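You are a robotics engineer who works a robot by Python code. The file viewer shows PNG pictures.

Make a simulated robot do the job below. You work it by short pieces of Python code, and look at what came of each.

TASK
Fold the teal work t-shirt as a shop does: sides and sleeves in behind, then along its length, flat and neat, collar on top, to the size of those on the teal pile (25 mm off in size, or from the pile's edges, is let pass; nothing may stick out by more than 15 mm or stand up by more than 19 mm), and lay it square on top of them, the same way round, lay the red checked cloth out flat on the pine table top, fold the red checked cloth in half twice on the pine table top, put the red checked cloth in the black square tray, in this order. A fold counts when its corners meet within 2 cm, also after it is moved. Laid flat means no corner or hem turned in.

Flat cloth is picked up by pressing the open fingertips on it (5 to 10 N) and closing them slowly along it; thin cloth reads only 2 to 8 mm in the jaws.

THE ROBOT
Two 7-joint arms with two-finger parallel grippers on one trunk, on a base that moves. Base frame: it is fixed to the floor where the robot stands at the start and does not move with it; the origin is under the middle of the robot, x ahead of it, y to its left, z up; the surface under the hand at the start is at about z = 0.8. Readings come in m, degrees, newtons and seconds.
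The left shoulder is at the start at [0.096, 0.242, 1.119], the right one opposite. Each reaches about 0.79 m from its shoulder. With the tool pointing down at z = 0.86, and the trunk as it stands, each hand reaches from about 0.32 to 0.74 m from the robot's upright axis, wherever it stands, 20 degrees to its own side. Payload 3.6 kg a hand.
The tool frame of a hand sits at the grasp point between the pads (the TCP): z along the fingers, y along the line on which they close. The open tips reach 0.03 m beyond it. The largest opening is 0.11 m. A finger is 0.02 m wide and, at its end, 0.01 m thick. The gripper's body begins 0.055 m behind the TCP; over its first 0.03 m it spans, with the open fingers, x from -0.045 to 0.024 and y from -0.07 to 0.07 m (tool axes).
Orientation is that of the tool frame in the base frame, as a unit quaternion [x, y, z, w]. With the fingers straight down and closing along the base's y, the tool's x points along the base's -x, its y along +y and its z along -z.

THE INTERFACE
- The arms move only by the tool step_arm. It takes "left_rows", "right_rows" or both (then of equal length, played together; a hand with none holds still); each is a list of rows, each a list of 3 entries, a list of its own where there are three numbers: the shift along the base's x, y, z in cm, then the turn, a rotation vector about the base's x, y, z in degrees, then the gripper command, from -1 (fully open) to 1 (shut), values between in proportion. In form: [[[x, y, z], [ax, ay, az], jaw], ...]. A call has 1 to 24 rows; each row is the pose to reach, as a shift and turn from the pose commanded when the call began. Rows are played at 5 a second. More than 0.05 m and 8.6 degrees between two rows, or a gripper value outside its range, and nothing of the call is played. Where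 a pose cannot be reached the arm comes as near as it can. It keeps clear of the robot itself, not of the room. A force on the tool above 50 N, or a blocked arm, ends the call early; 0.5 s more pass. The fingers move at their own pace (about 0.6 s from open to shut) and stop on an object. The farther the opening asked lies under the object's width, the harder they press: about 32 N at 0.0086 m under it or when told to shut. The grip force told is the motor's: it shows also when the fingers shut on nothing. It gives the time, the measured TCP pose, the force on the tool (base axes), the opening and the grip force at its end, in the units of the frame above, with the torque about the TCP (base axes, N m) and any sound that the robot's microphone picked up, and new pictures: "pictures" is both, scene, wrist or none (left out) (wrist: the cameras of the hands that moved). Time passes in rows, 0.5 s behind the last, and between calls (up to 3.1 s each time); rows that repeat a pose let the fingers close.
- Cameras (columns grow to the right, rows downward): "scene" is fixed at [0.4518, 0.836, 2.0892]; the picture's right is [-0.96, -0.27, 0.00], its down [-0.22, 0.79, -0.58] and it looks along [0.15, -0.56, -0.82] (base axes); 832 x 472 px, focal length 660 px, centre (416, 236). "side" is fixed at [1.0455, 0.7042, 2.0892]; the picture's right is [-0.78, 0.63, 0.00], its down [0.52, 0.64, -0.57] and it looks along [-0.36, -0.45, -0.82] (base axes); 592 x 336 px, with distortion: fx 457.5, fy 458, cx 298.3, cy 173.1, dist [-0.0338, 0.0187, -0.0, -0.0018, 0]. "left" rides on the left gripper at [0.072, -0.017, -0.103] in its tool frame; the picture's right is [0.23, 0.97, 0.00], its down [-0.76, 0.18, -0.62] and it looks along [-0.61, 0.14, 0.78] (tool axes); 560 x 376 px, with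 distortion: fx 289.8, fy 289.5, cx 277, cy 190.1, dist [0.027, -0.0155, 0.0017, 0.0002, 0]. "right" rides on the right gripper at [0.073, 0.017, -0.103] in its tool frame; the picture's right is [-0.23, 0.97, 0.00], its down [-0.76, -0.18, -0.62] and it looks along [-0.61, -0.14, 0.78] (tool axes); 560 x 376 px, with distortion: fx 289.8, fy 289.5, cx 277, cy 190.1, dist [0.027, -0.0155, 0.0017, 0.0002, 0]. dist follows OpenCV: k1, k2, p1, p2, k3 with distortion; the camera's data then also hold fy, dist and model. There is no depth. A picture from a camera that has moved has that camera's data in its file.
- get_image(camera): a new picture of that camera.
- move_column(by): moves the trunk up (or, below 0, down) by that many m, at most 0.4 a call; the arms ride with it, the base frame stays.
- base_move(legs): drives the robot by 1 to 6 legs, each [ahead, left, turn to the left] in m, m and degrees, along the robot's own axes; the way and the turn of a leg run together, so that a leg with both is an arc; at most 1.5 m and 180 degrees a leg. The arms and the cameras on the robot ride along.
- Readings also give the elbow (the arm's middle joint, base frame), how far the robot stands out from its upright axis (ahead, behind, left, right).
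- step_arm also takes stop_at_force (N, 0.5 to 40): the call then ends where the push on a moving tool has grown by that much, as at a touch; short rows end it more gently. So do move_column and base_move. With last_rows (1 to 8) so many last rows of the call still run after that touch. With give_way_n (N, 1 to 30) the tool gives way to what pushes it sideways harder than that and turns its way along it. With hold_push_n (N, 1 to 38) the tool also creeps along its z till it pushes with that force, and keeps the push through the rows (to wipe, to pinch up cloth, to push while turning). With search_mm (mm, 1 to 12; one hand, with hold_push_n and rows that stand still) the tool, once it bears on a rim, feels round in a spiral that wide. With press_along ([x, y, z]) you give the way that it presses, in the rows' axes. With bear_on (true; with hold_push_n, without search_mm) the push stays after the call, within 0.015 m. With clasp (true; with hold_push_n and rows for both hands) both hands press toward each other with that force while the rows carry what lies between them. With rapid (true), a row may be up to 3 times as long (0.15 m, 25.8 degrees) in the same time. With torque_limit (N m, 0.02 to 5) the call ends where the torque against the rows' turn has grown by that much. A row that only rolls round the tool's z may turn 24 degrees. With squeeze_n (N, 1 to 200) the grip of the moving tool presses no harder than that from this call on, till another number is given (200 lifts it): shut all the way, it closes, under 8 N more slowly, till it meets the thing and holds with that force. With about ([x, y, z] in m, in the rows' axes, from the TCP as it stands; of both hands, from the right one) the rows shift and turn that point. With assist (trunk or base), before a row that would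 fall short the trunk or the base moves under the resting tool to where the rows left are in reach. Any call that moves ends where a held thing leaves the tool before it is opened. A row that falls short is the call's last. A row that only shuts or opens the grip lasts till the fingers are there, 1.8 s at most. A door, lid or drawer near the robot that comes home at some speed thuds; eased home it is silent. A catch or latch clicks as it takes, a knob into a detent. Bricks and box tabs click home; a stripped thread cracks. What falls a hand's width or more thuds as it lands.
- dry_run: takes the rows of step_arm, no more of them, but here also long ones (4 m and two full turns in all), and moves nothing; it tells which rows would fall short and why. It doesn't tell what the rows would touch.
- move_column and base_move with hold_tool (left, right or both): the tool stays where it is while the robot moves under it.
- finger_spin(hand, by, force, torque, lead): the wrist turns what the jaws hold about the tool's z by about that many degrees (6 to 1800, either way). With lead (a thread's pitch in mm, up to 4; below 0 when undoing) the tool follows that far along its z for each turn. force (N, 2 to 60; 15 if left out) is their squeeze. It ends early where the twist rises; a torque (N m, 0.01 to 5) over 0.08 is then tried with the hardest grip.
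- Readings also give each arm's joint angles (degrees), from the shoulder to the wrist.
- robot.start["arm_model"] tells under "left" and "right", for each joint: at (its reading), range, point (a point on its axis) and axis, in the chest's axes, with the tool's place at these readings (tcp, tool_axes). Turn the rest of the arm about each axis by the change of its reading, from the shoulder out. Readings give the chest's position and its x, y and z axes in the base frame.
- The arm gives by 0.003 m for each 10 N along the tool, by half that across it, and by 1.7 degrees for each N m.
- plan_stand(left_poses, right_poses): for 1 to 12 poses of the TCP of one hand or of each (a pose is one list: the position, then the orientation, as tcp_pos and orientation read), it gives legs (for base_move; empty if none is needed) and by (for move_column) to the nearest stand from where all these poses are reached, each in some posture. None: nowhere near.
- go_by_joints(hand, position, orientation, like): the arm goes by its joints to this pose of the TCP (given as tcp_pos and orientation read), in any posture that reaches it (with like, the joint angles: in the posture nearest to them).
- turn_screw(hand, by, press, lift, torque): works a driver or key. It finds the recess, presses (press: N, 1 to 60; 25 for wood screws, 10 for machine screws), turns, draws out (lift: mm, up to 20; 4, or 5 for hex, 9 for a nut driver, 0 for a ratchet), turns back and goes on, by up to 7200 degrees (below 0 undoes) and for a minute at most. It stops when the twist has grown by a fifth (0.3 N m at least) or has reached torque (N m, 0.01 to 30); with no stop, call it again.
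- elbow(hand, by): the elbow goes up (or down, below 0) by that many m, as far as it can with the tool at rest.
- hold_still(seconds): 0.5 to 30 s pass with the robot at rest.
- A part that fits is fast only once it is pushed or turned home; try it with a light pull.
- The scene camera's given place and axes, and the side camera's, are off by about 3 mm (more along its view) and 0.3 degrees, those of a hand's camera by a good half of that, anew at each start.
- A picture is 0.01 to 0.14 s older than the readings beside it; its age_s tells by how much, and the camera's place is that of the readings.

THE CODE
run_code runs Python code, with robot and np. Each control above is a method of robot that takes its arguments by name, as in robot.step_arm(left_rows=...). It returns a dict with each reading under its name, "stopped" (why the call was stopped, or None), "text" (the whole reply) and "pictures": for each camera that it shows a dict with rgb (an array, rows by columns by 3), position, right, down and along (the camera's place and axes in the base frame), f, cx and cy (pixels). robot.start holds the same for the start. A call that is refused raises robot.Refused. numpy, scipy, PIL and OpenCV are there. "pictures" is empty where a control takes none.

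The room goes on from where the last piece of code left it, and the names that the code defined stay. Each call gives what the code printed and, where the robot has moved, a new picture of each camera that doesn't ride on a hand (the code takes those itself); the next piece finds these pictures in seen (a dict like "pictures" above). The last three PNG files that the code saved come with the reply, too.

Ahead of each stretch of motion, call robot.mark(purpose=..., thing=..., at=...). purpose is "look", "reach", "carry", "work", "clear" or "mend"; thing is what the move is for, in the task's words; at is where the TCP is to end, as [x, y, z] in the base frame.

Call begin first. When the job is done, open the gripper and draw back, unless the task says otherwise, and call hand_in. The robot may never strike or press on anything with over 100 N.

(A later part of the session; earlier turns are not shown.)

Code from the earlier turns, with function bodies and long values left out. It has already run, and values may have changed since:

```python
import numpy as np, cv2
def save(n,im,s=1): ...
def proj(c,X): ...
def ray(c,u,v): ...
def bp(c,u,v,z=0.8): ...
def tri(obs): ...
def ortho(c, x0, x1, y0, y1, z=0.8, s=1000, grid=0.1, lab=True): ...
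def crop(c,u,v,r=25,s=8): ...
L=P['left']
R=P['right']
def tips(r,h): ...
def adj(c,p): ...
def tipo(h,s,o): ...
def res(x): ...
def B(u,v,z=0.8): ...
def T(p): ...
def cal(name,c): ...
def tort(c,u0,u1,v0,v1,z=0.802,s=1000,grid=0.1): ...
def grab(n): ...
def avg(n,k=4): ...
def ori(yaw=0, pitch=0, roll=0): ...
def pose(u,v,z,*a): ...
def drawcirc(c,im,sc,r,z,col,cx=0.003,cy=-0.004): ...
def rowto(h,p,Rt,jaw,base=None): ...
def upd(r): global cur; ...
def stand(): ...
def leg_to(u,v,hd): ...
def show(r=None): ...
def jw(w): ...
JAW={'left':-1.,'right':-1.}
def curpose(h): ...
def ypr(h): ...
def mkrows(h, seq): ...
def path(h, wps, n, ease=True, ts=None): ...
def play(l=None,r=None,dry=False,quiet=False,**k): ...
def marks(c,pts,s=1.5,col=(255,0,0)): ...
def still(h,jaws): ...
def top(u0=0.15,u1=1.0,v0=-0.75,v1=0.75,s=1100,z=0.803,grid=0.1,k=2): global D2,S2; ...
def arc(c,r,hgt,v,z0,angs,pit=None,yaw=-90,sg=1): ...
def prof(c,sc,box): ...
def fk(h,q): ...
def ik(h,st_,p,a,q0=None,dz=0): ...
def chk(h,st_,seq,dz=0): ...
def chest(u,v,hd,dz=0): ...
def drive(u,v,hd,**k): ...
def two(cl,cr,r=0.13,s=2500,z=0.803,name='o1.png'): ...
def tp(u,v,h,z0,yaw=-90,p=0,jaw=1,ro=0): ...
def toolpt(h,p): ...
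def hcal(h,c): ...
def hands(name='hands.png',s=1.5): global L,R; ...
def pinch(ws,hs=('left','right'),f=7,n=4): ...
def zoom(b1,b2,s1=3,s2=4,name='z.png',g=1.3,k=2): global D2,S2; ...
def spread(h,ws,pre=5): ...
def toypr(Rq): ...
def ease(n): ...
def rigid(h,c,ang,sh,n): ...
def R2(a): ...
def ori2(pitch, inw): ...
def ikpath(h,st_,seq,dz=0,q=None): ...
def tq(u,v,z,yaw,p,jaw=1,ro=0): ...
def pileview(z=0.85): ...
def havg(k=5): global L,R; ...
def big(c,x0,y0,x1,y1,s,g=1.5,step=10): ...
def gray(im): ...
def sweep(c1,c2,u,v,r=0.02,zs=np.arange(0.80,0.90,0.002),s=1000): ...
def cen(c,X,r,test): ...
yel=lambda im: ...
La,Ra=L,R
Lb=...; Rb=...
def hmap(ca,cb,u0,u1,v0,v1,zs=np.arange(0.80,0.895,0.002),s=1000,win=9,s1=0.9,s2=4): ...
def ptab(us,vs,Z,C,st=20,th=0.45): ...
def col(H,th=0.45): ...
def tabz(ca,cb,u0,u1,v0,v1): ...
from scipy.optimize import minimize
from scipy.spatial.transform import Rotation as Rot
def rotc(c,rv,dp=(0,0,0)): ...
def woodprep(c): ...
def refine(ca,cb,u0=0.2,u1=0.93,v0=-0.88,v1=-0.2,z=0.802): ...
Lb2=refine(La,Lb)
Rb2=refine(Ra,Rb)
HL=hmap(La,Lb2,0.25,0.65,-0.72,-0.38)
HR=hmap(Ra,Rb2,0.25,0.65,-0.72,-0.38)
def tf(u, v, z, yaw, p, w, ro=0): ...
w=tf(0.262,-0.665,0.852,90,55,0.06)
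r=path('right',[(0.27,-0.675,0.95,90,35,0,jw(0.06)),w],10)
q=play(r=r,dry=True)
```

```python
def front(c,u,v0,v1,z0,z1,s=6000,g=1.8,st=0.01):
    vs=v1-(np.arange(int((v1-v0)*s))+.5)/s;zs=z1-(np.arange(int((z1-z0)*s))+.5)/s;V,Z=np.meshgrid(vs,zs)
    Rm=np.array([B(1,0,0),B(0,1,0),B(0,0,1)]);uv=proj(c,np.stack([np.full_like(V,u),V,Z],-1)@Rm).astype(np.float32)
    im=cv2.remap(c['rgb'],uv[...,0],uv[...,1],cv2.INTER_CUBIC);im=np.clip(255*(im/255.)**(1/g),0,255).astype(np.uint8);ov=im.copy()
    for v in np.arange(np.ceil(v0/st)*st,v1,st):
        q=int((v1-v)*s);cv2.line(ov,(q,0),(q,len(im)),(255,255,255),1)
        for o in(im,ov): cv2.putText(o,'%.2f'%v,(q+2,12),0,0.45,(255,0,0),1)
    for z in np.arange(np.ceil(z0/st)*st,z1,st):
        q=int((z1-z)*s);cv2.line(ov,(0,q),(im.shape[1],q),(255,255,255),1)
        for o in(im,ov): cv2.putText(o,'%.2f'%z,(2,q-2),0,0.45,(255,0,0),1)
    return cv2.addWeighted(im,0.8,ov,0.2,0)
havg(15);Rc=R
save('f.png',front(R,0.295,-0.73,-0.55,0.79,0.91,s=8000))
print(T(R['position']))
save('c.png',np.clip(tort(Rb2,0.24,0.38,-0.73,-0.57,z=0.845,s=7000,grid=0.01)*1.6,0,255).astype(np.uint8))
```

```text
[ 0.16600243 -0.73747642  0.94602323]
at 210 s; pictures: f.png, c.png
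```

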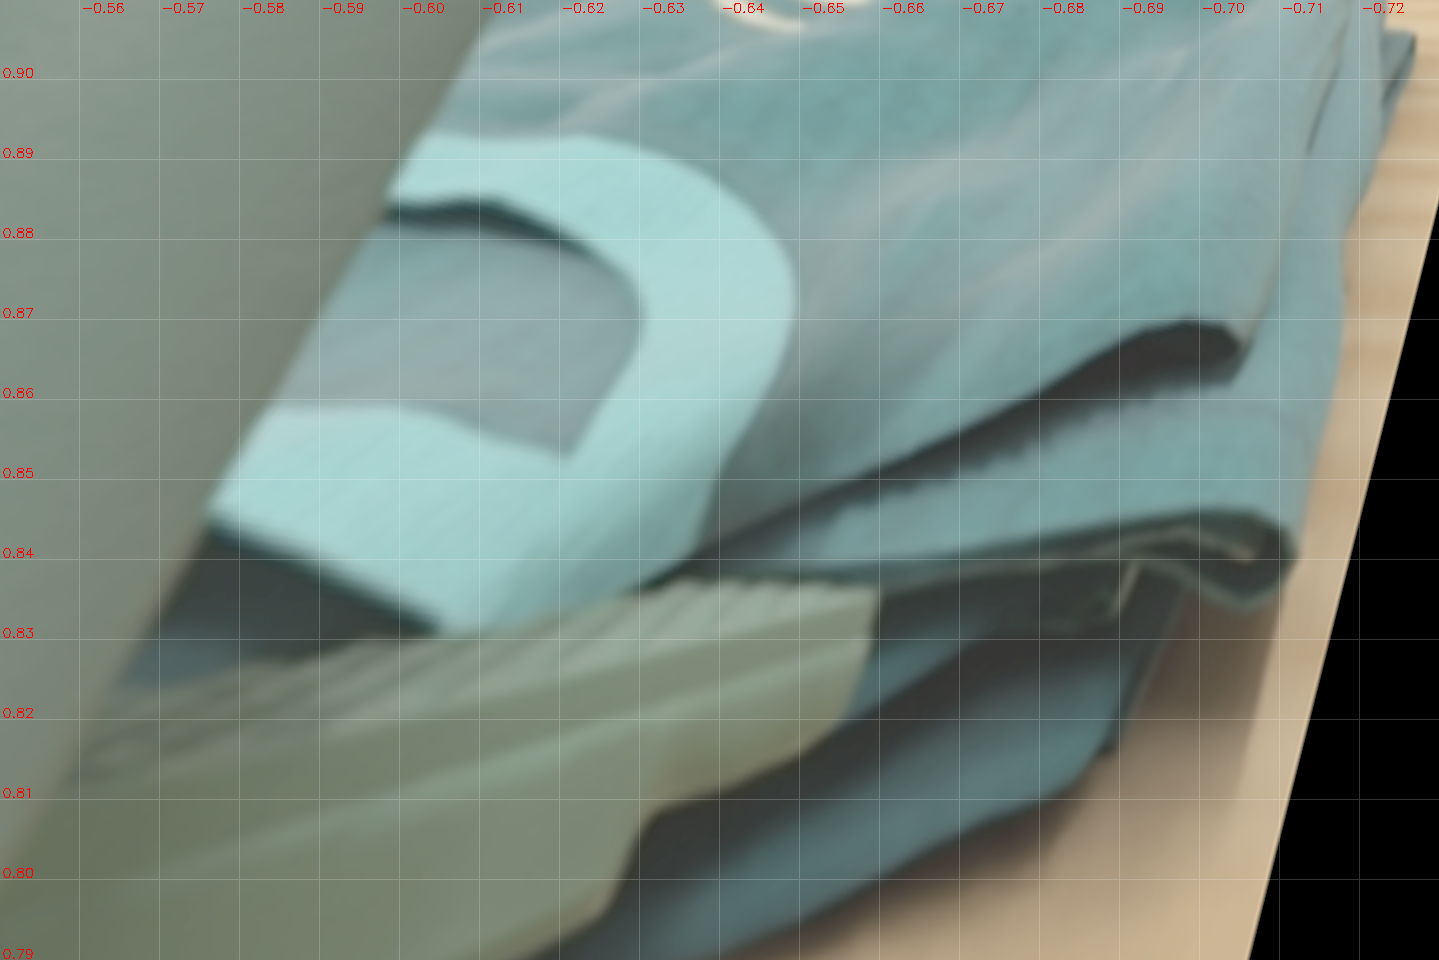

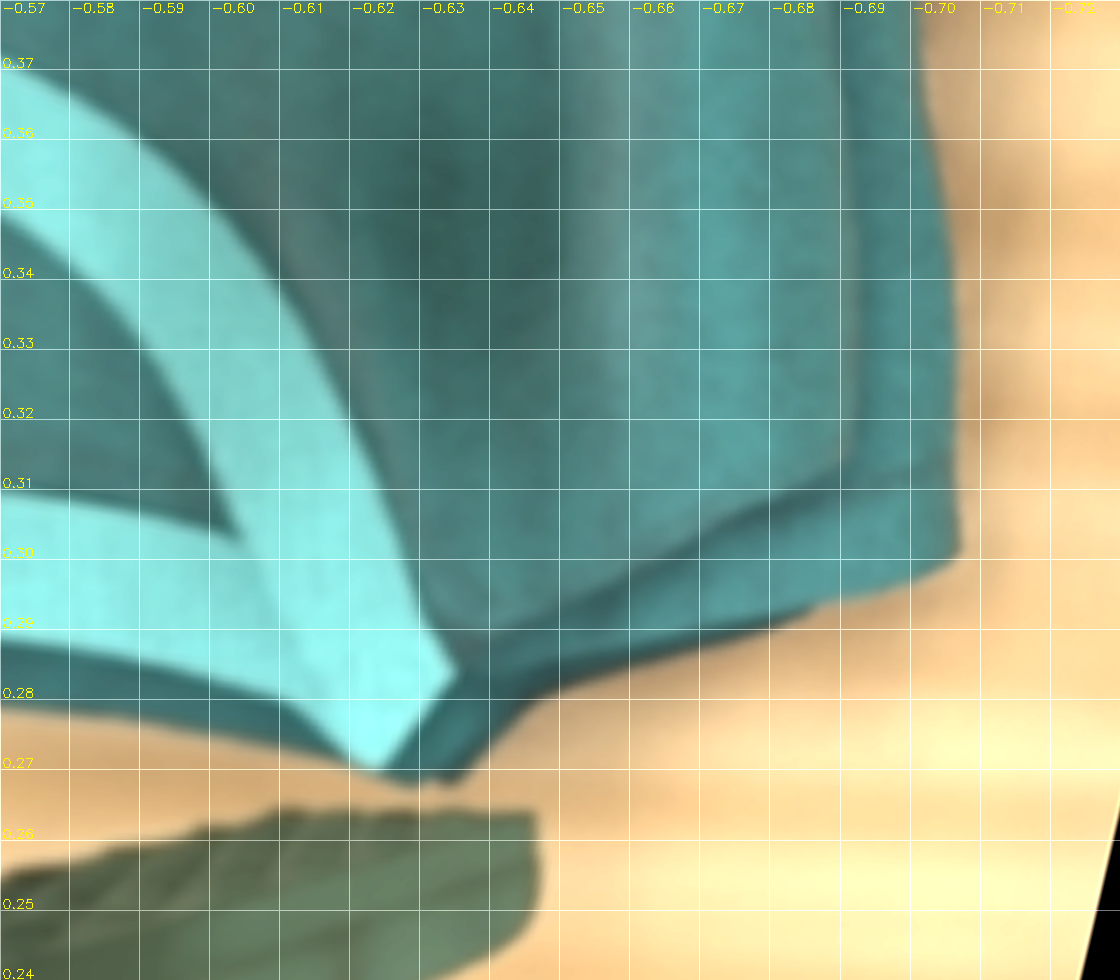

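```python
ws=[tf(0.287,-0.675,0.850,90,55,0.06),tf(0.298,-0.675,0.8435,90,55,0.06),tf(0.310,-0.674,0.835,90,55,0.06)]
r=path('right',ws,6)
robot.mark(purpose='mend',thing='teal work t-shirt',at=list(B(*ws[-1][:3])))
play(r=r,stop_at_force=6);havg(8);Rd=R
save('f.png',front(R,0.295,-0.73,-0.58,0.80,0.90,s=8000))
save('h.png',np.clip(cv2.resize(R['rgb'][0:280],None,fx=3,fy=3,interpolation=cv2.INTER_CUBIC)*1.4,0,255).astype(np.uint8))
```

```text
t 212.7 stopped: None stand [-0.231 -0.535 -1.98 ]
  left [ 0.3586 -0.4006  1.0701] ypr [-90.1   2.9   0.2] F [ 0.1 -0.8 -0.1] w 0.0697 g 0.1 [114.8, 26.6, -82.9, 76.6, 142.4, -129.6, 9.8]
  right [ 0.3075 -0.6746  0.8851] ypr [90.5 54.8  0.6] F [-1.5 -0.   1.7] w 0.0603 g 0.0 [84.9, 37.7, -95.8, 123.4, 44.6, -99.5, 32.8]
  >> ["right joints allow a turn about the tool's z of: [220.0, -240.0]"]
at 213 s; pictures: scene, side, f.png, h.png
```

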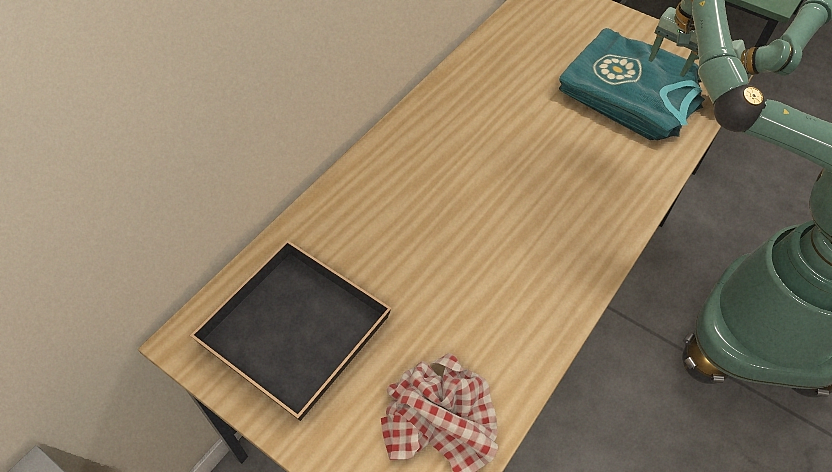

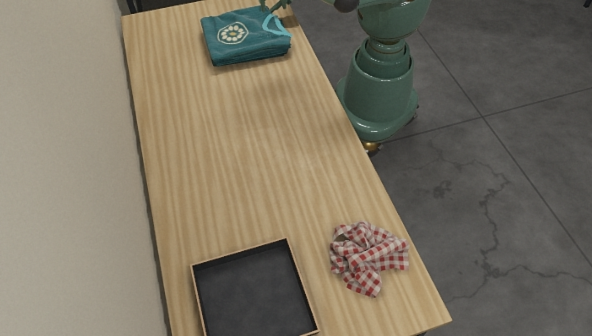

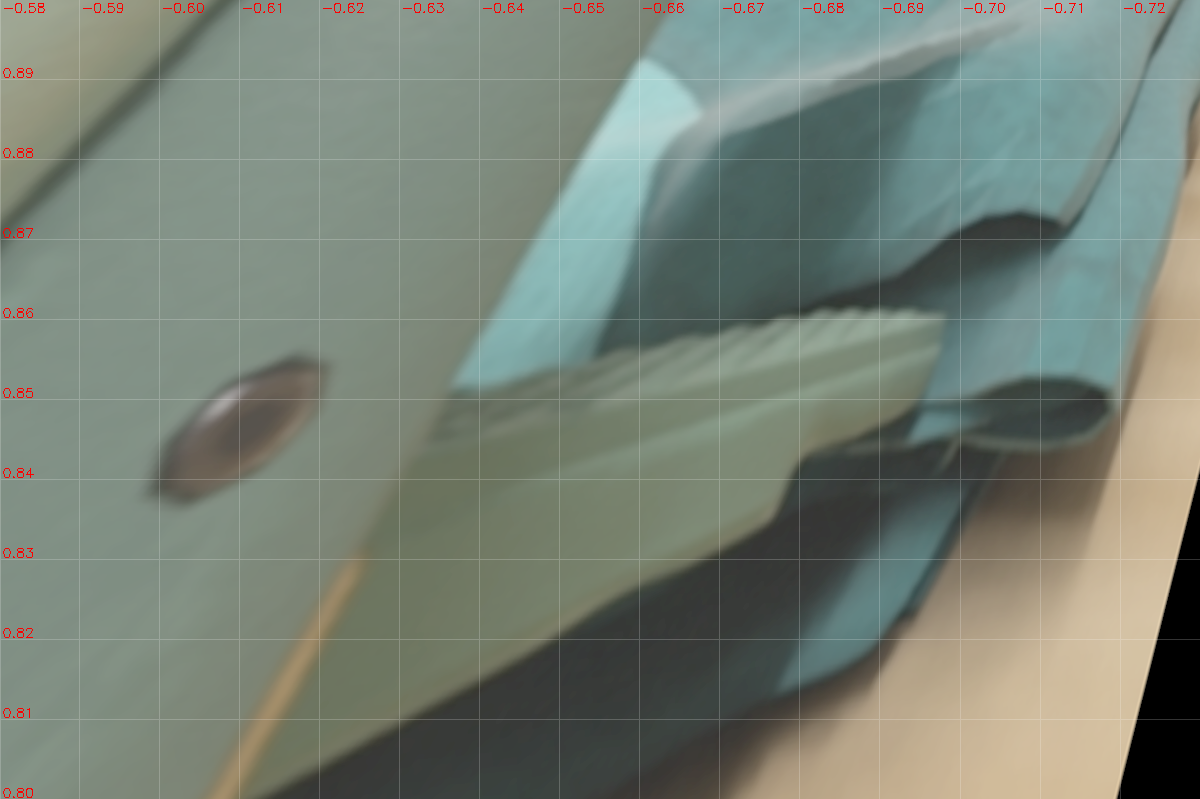

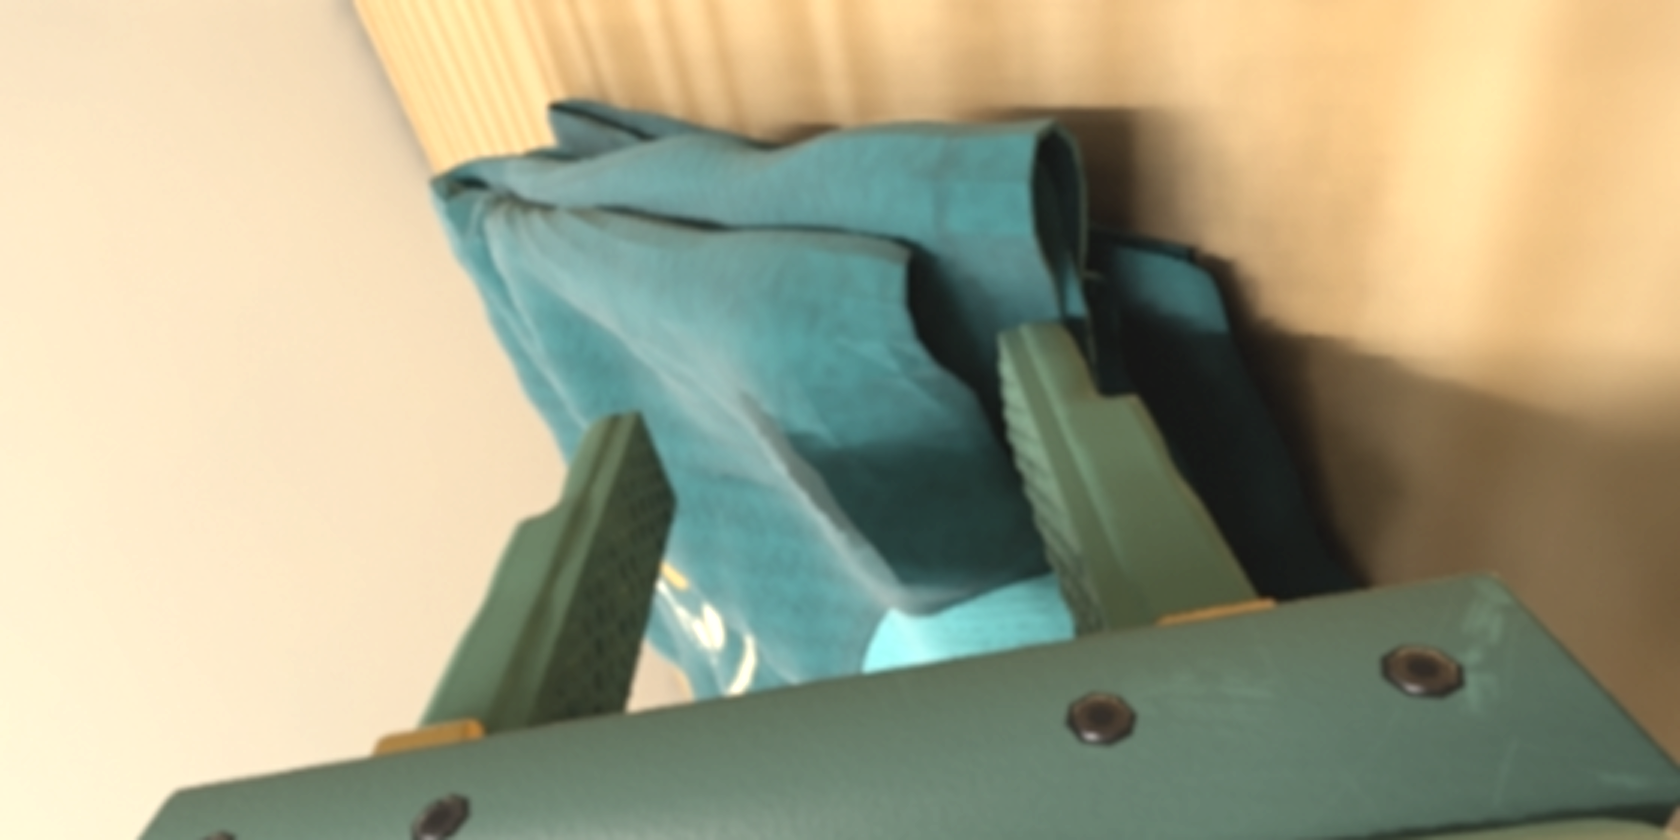

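```python
p,_=curpose('right');a=ypr('right');j=JAW['right']
r=[(p,a,j)]*4+[(p+np.array([-0.005,0.016,0])*s,a,j) for s in(0.15,0.35,0.6,0.85,1)]
robot.mark(purpose='mend',thing='teal work t-shirt',at=list(B(*r[-1][0])))
play(r=r,hold_push_n=2.5,press_along=[0,0,-1]);havg(8);Re=R
save('f.png',np.vstack([front(c,0.305,-0.73,-0.58,0.80,0.89,s=7000) for c in(Rd,Re)]))
save('h.png',np.clip(cv2.resize(R['rgb'][0:280],None,fx=3,fy=3,interpolation=cv2.INTER_CUBIC)*1.4,0,255).astype(np.uint8))
save('c.png',np.clip(np.hstack([tort(c,0.22,0.66,-0.70,-0.36,z=0.85,s=2000,grid=0.05) for c in(Lb,L)])*1.3,0,255).astype(np.uint8))
```

```text
t 215.1 stopped: None stand [-0.231 -0.535 -1.98 ]
  left [ 0.3586 -0.4007  1.0702] ypr [-90.1   2.9   0.2] F [ 0.1 -0.7 -0.2] w 0.0697 g 0.0 [114.8, 26.6, -82.9, 76.6, 142.4, -129.6, 9.8]
  right [ 0.3034 -0.6587  0.8841] ypr [90.6 54.9  0.6] F [-1.  -0.6  2. ] w 0.0603 g 0.1 [83.9, 34.7, -95.2, 123.0, 45.8, -103.1, 34.7]
  >> ["right joints allow a turn about the tool's z of: [220.0, -240.0]"]
at 215 s; pictures: scene, side, f.png, h.png, c.png
```

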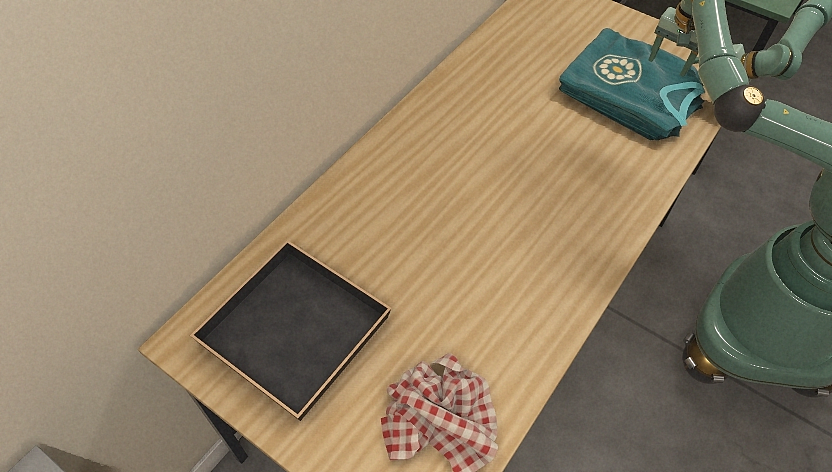

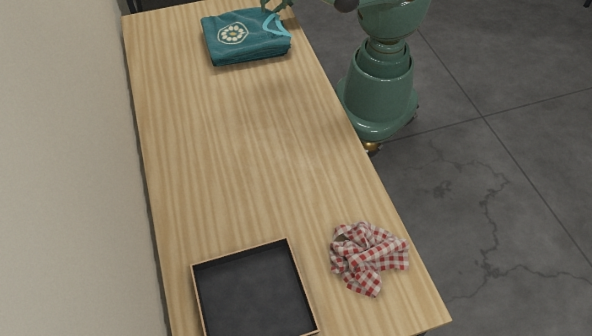

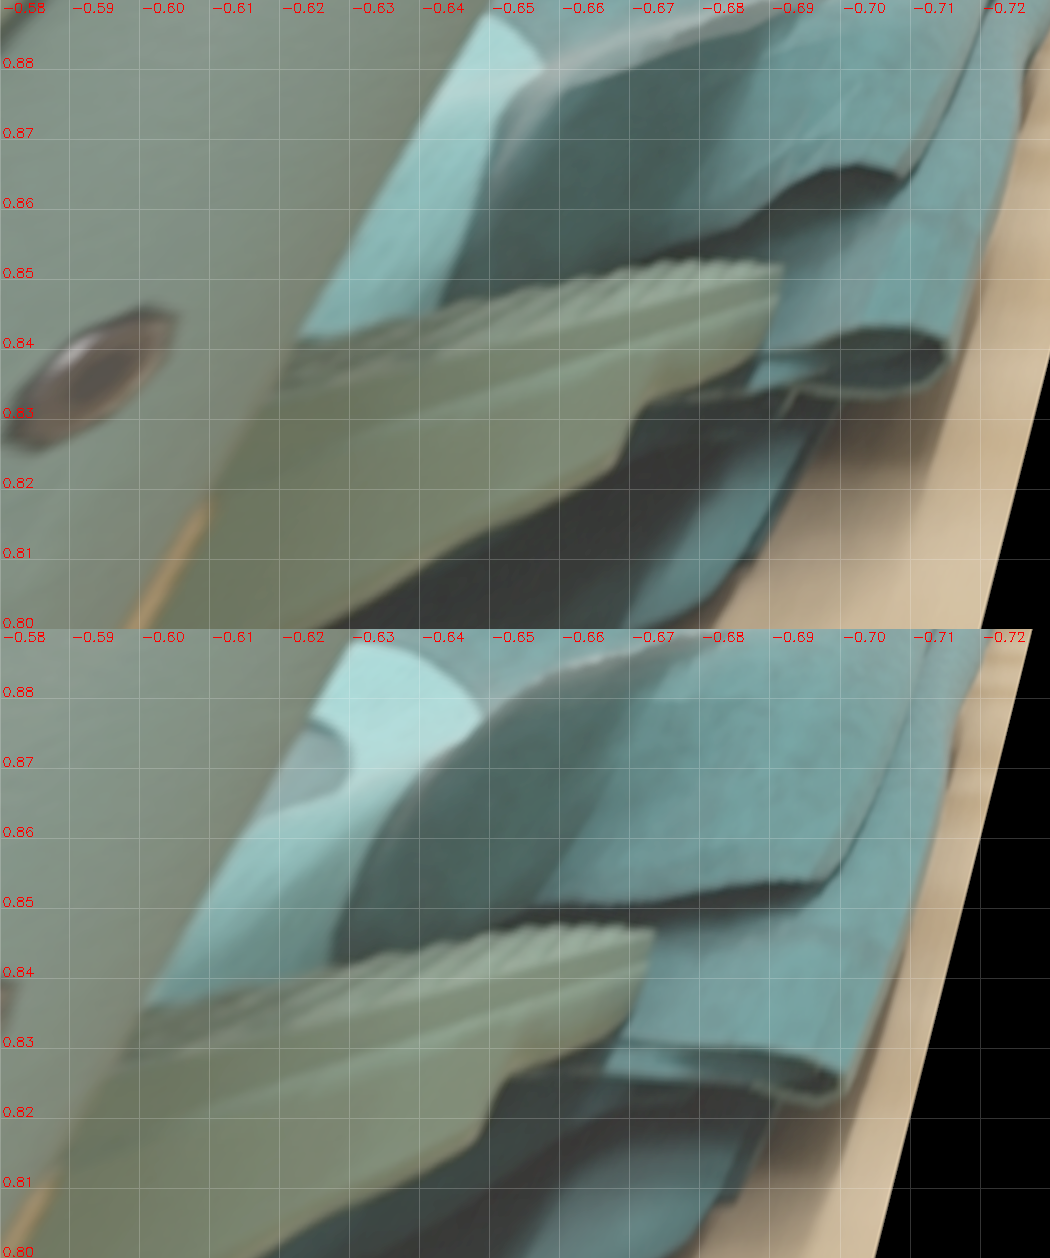

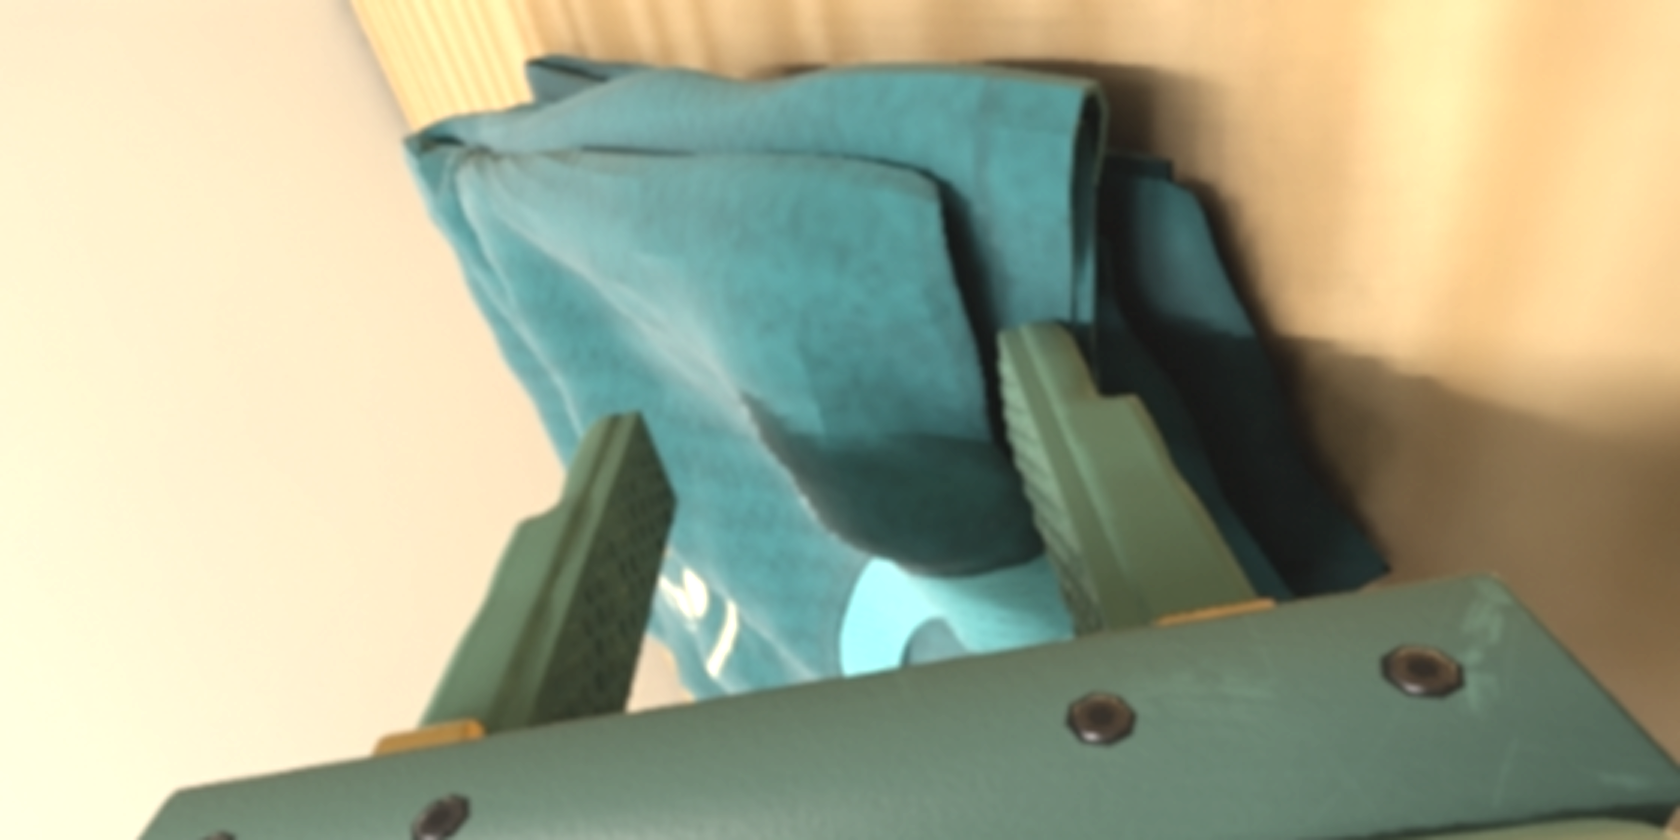

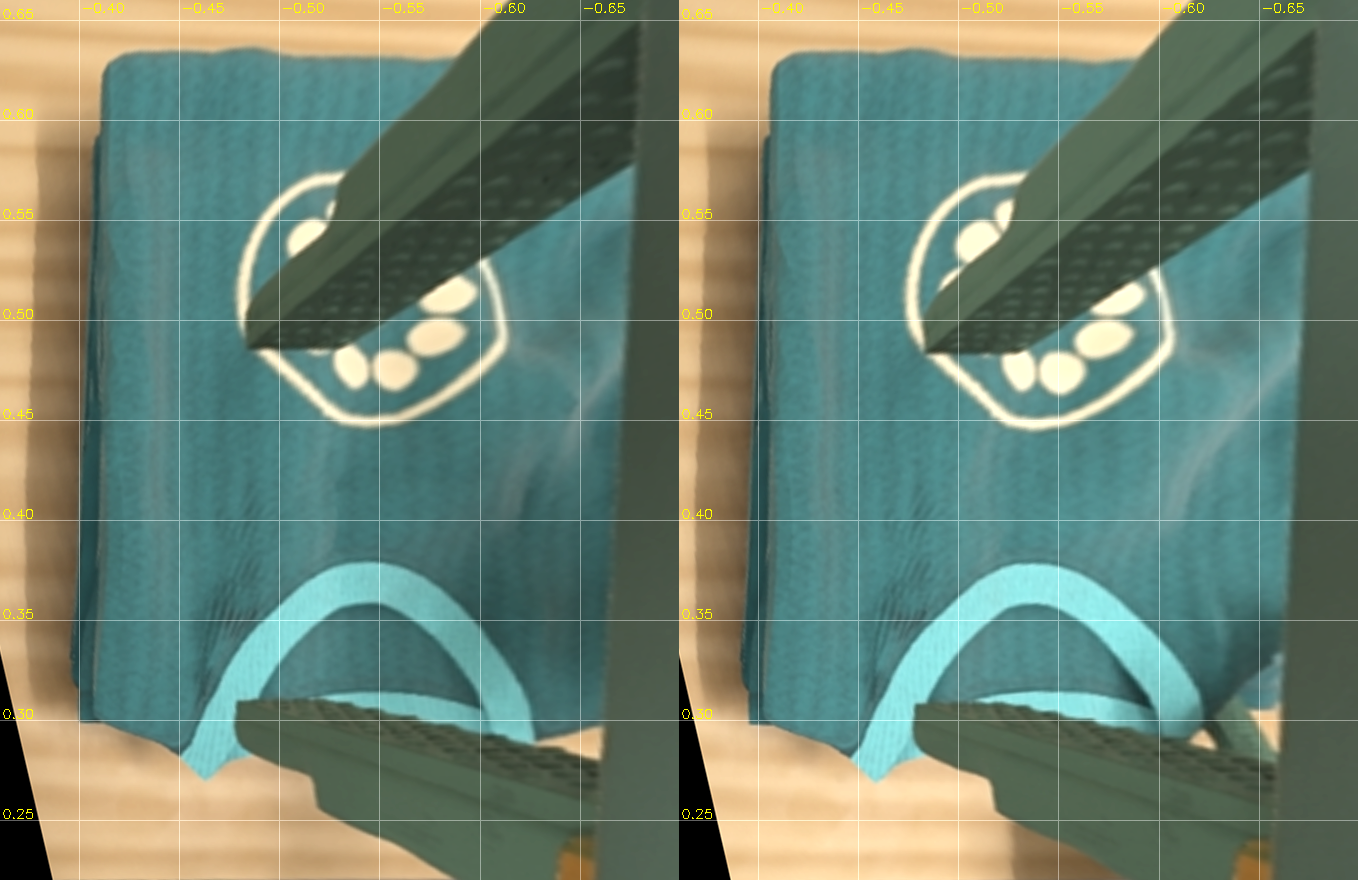

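```python
p,_=curpose('right');a=ypr('right');j=JAW['right']
r=[(p+np.array([-0.001,0.016,0])*s,a,j) for s in(0.1,0.3,0.55,0.8,1)]
robot.mark(purpose='mend',thing='teal work t-shirt',at=list(B(*r[-1][0])))
play(r=r,hold_push_n=2.5,press_along=[0,0,-1]);havg(8);Rf=R
save('f.png',np.vstack([front(c,0.305,-0.73,-0.58,0.80,0.89,s=7000) for c in(Re,Rf)]))
save('h.png',np.clip(cv2.resize(R['rgb'][0:280],None,fx=3,fy=3,interpolation=cv2.INTER_CUBIC)*1.4,0,255).astype(np.uint8))
save('c.png',np.clip(np.hstack([tort(c,0.22,0.66,-0.70,-0.36,z=0.85,s=2000,grid=0.05) for c in(Lb,L)])*1.3,0,255).astype(np.uint8))
```

```text
t 216.4 stopped: None stand [-0.231 -0.535 -1.98 ]
  left [ 0.3587 -0.4005  1.0701] ypr [-90.1   2.9   0.2] F [ 0.  -0.6 -0.1] w 0.0697 g 0.2 [114.8, 26.6, -82.9, 76.6, 142.4, -129.6, 9.8]
  right [ 0.3021 -0.6424  0.8837] ypr [90.4 54.8  0.4] F [-0.5 -0.3  1.8] w 0.0603 g 0.1 [83.2, 31.6, -94.5, 121.7, 46.9, -105.8, 36.1]
  >> ["right joints allow a turn about the tool's z of: [210.0, -250.0]"]
at 217 s; pictures: scene, side, f.png, h.png, c.png
```

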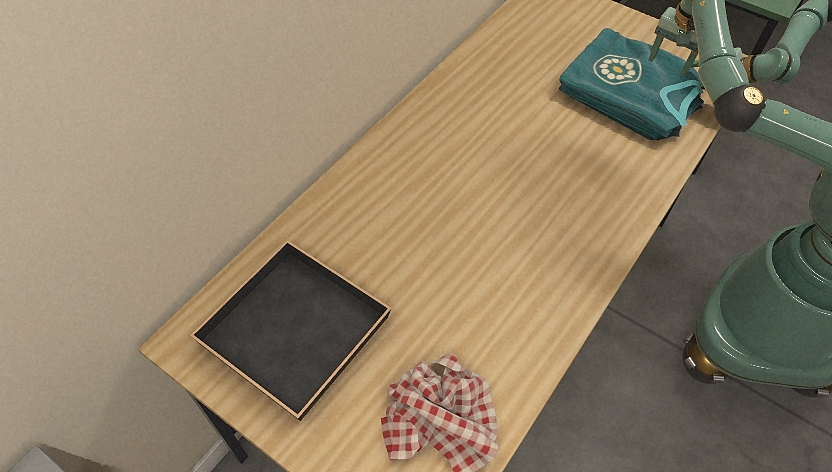

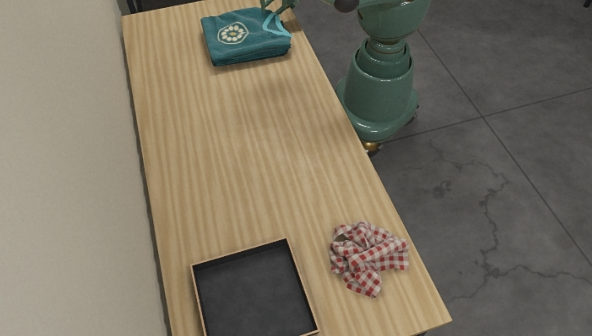

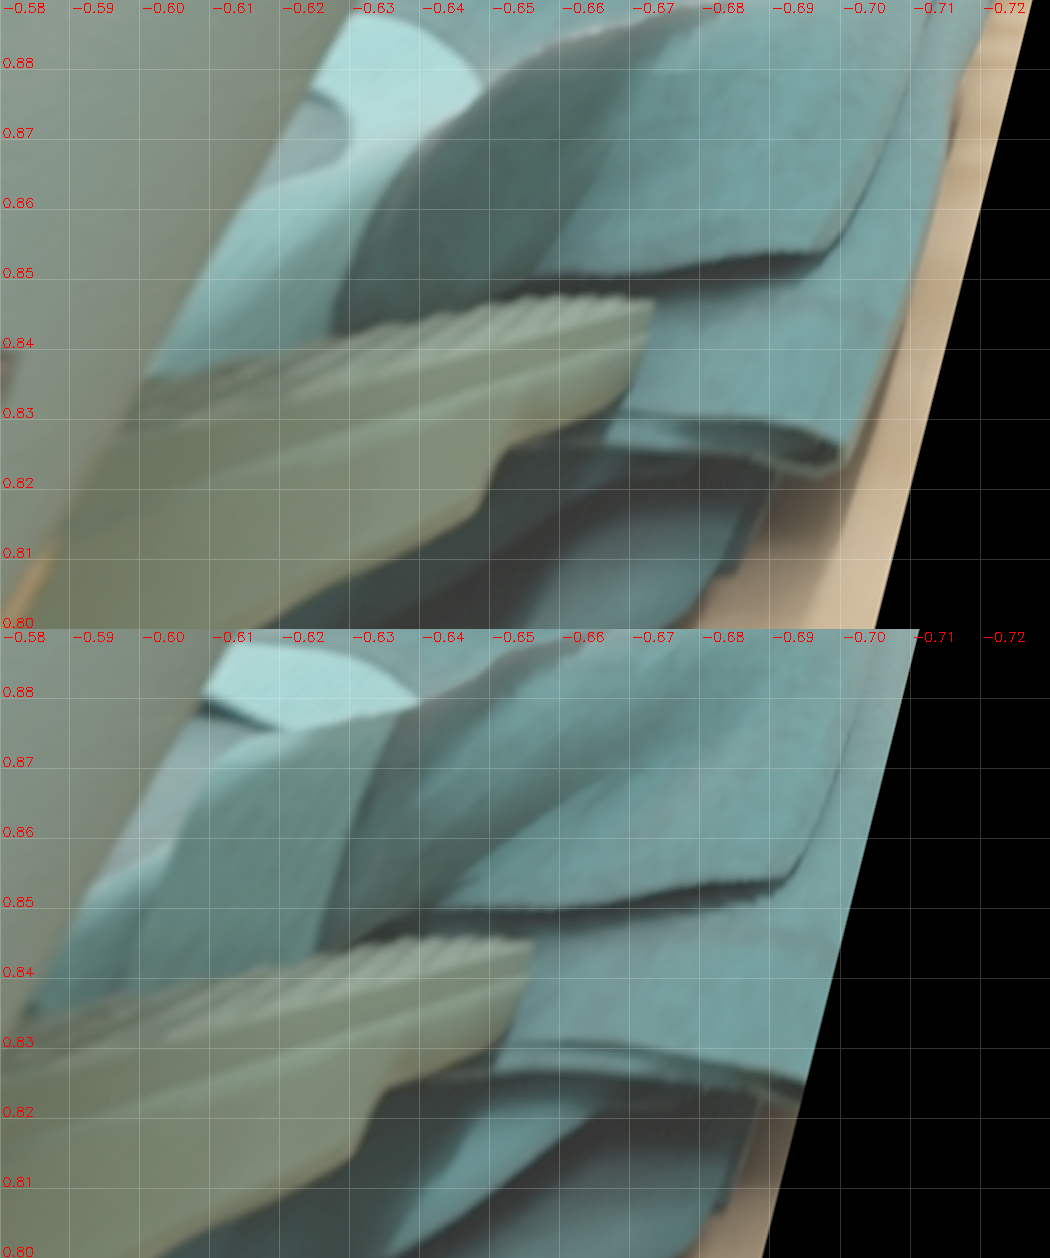

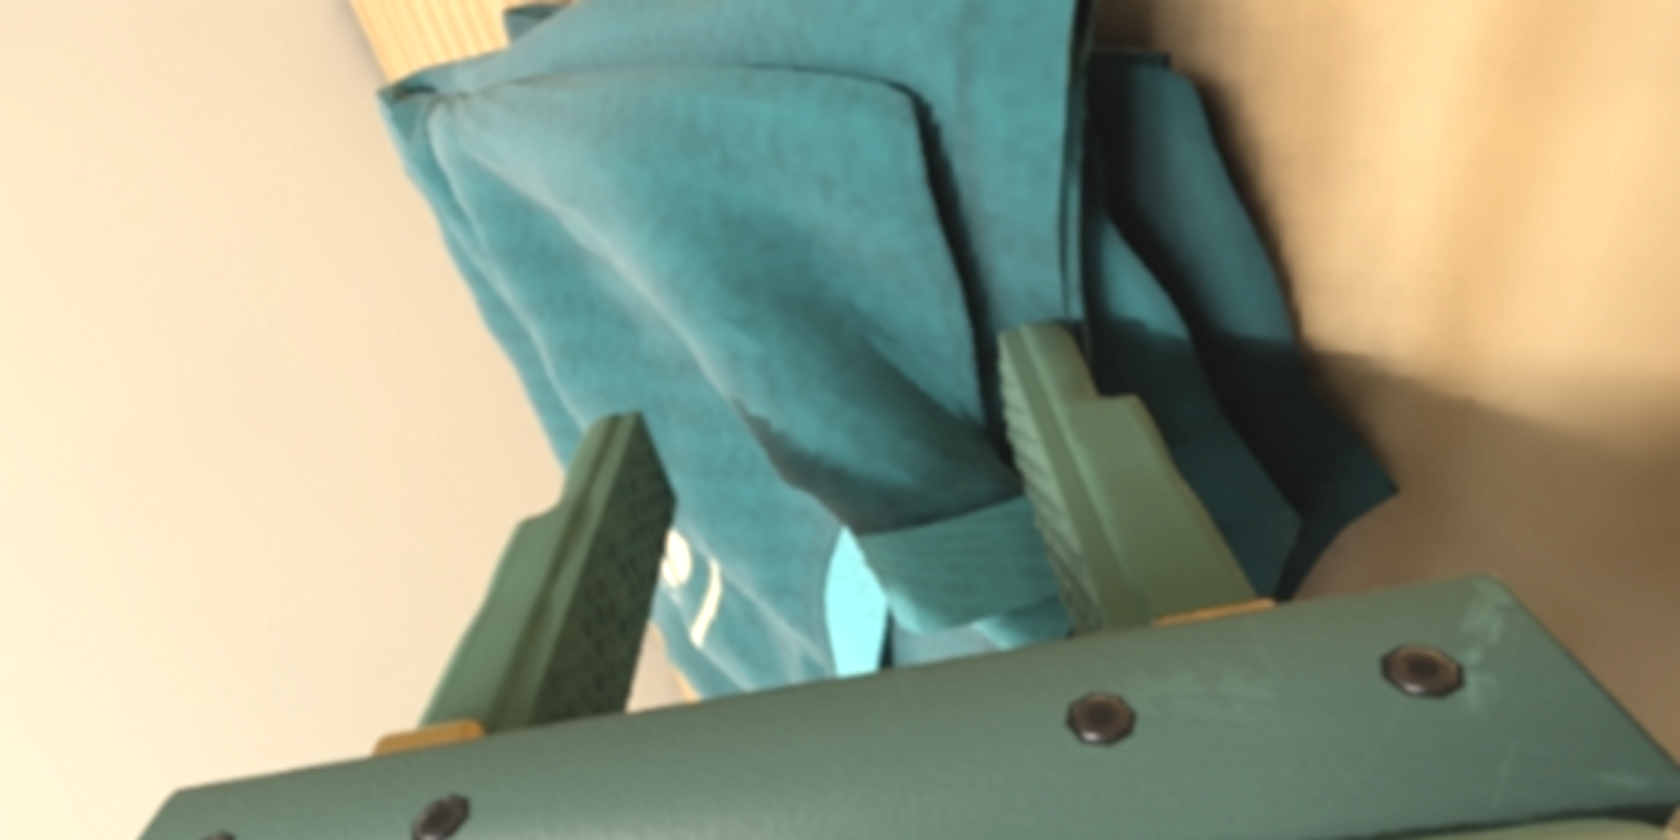

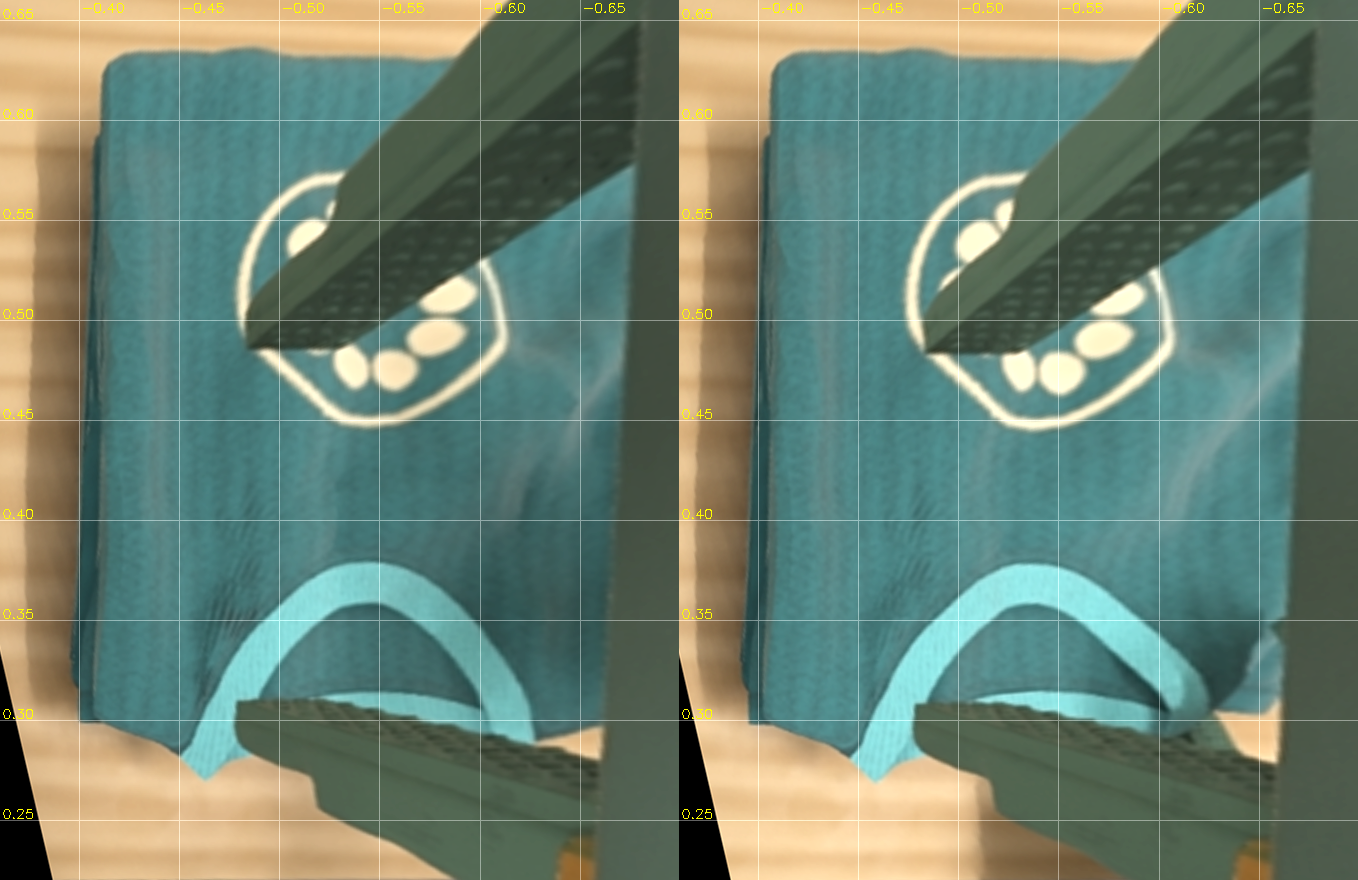

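```python
ws=[tf(0.301,-0.644,0.839,90,55,0.06),tf(0.285,-0.650,0.843,90,55,0.06),tf(0.255,-0.672,0.852,90,55,0.06)]
r=path('right',ws,6,ts=[0.25,0.55,1])
robot.mark(purpose='mend',thing='teal work t-shirt',at=list(B(*ws[-1][:3])))
play(r=r);havg(10);Rg=R
save('f.png',np.vstack([front(c,0.295,-0.73,-0.56,0.81,0.91,s=7000) for c in(Rc,Rg)]))
save('h.png',np.clip(cv2.resize(R['rgb'][0:280],None,fx=3,fy=3,interpolation=cv2.INTER_CUBIC)*1.4,0,255).astype(np.uint8))
save('c.png',np.clip(np.hstack([tort(c,0.22,0.66,-0.70,-0.36,z=0.85,s=2000,grid=0.05) for c in(Lb,L)])*1.3,0,255).astype(np.uint8))
```

```text
t 218.3 stopped: None stand [-0.231 -0.535 -1.98 ]
  left [ 0.3586 -0.4006  1.0701] ypr [-90.    2.9   0.2] F [ 0.1 -0.7 -0.1] w 0.0697 g 0.1 [114.8, 26.6, -82.9, 76.6, 142.4, -129.6, 9.7]
  right [ 0.254  -0.6719  0.9017] ypr [90.  54.9 -0.2] F [-0.6  0.4  1.4] w 0.0603 g 0.1 [81.3, 38.3, -93.0, 134.8, 50.7, -115.9, 41.0]
  >> ["right joints allow a turn about the tool's z of: [210.0, -250.0]"]
at 218 s; pictures: scene, side, f.png, h.png, c.png
```

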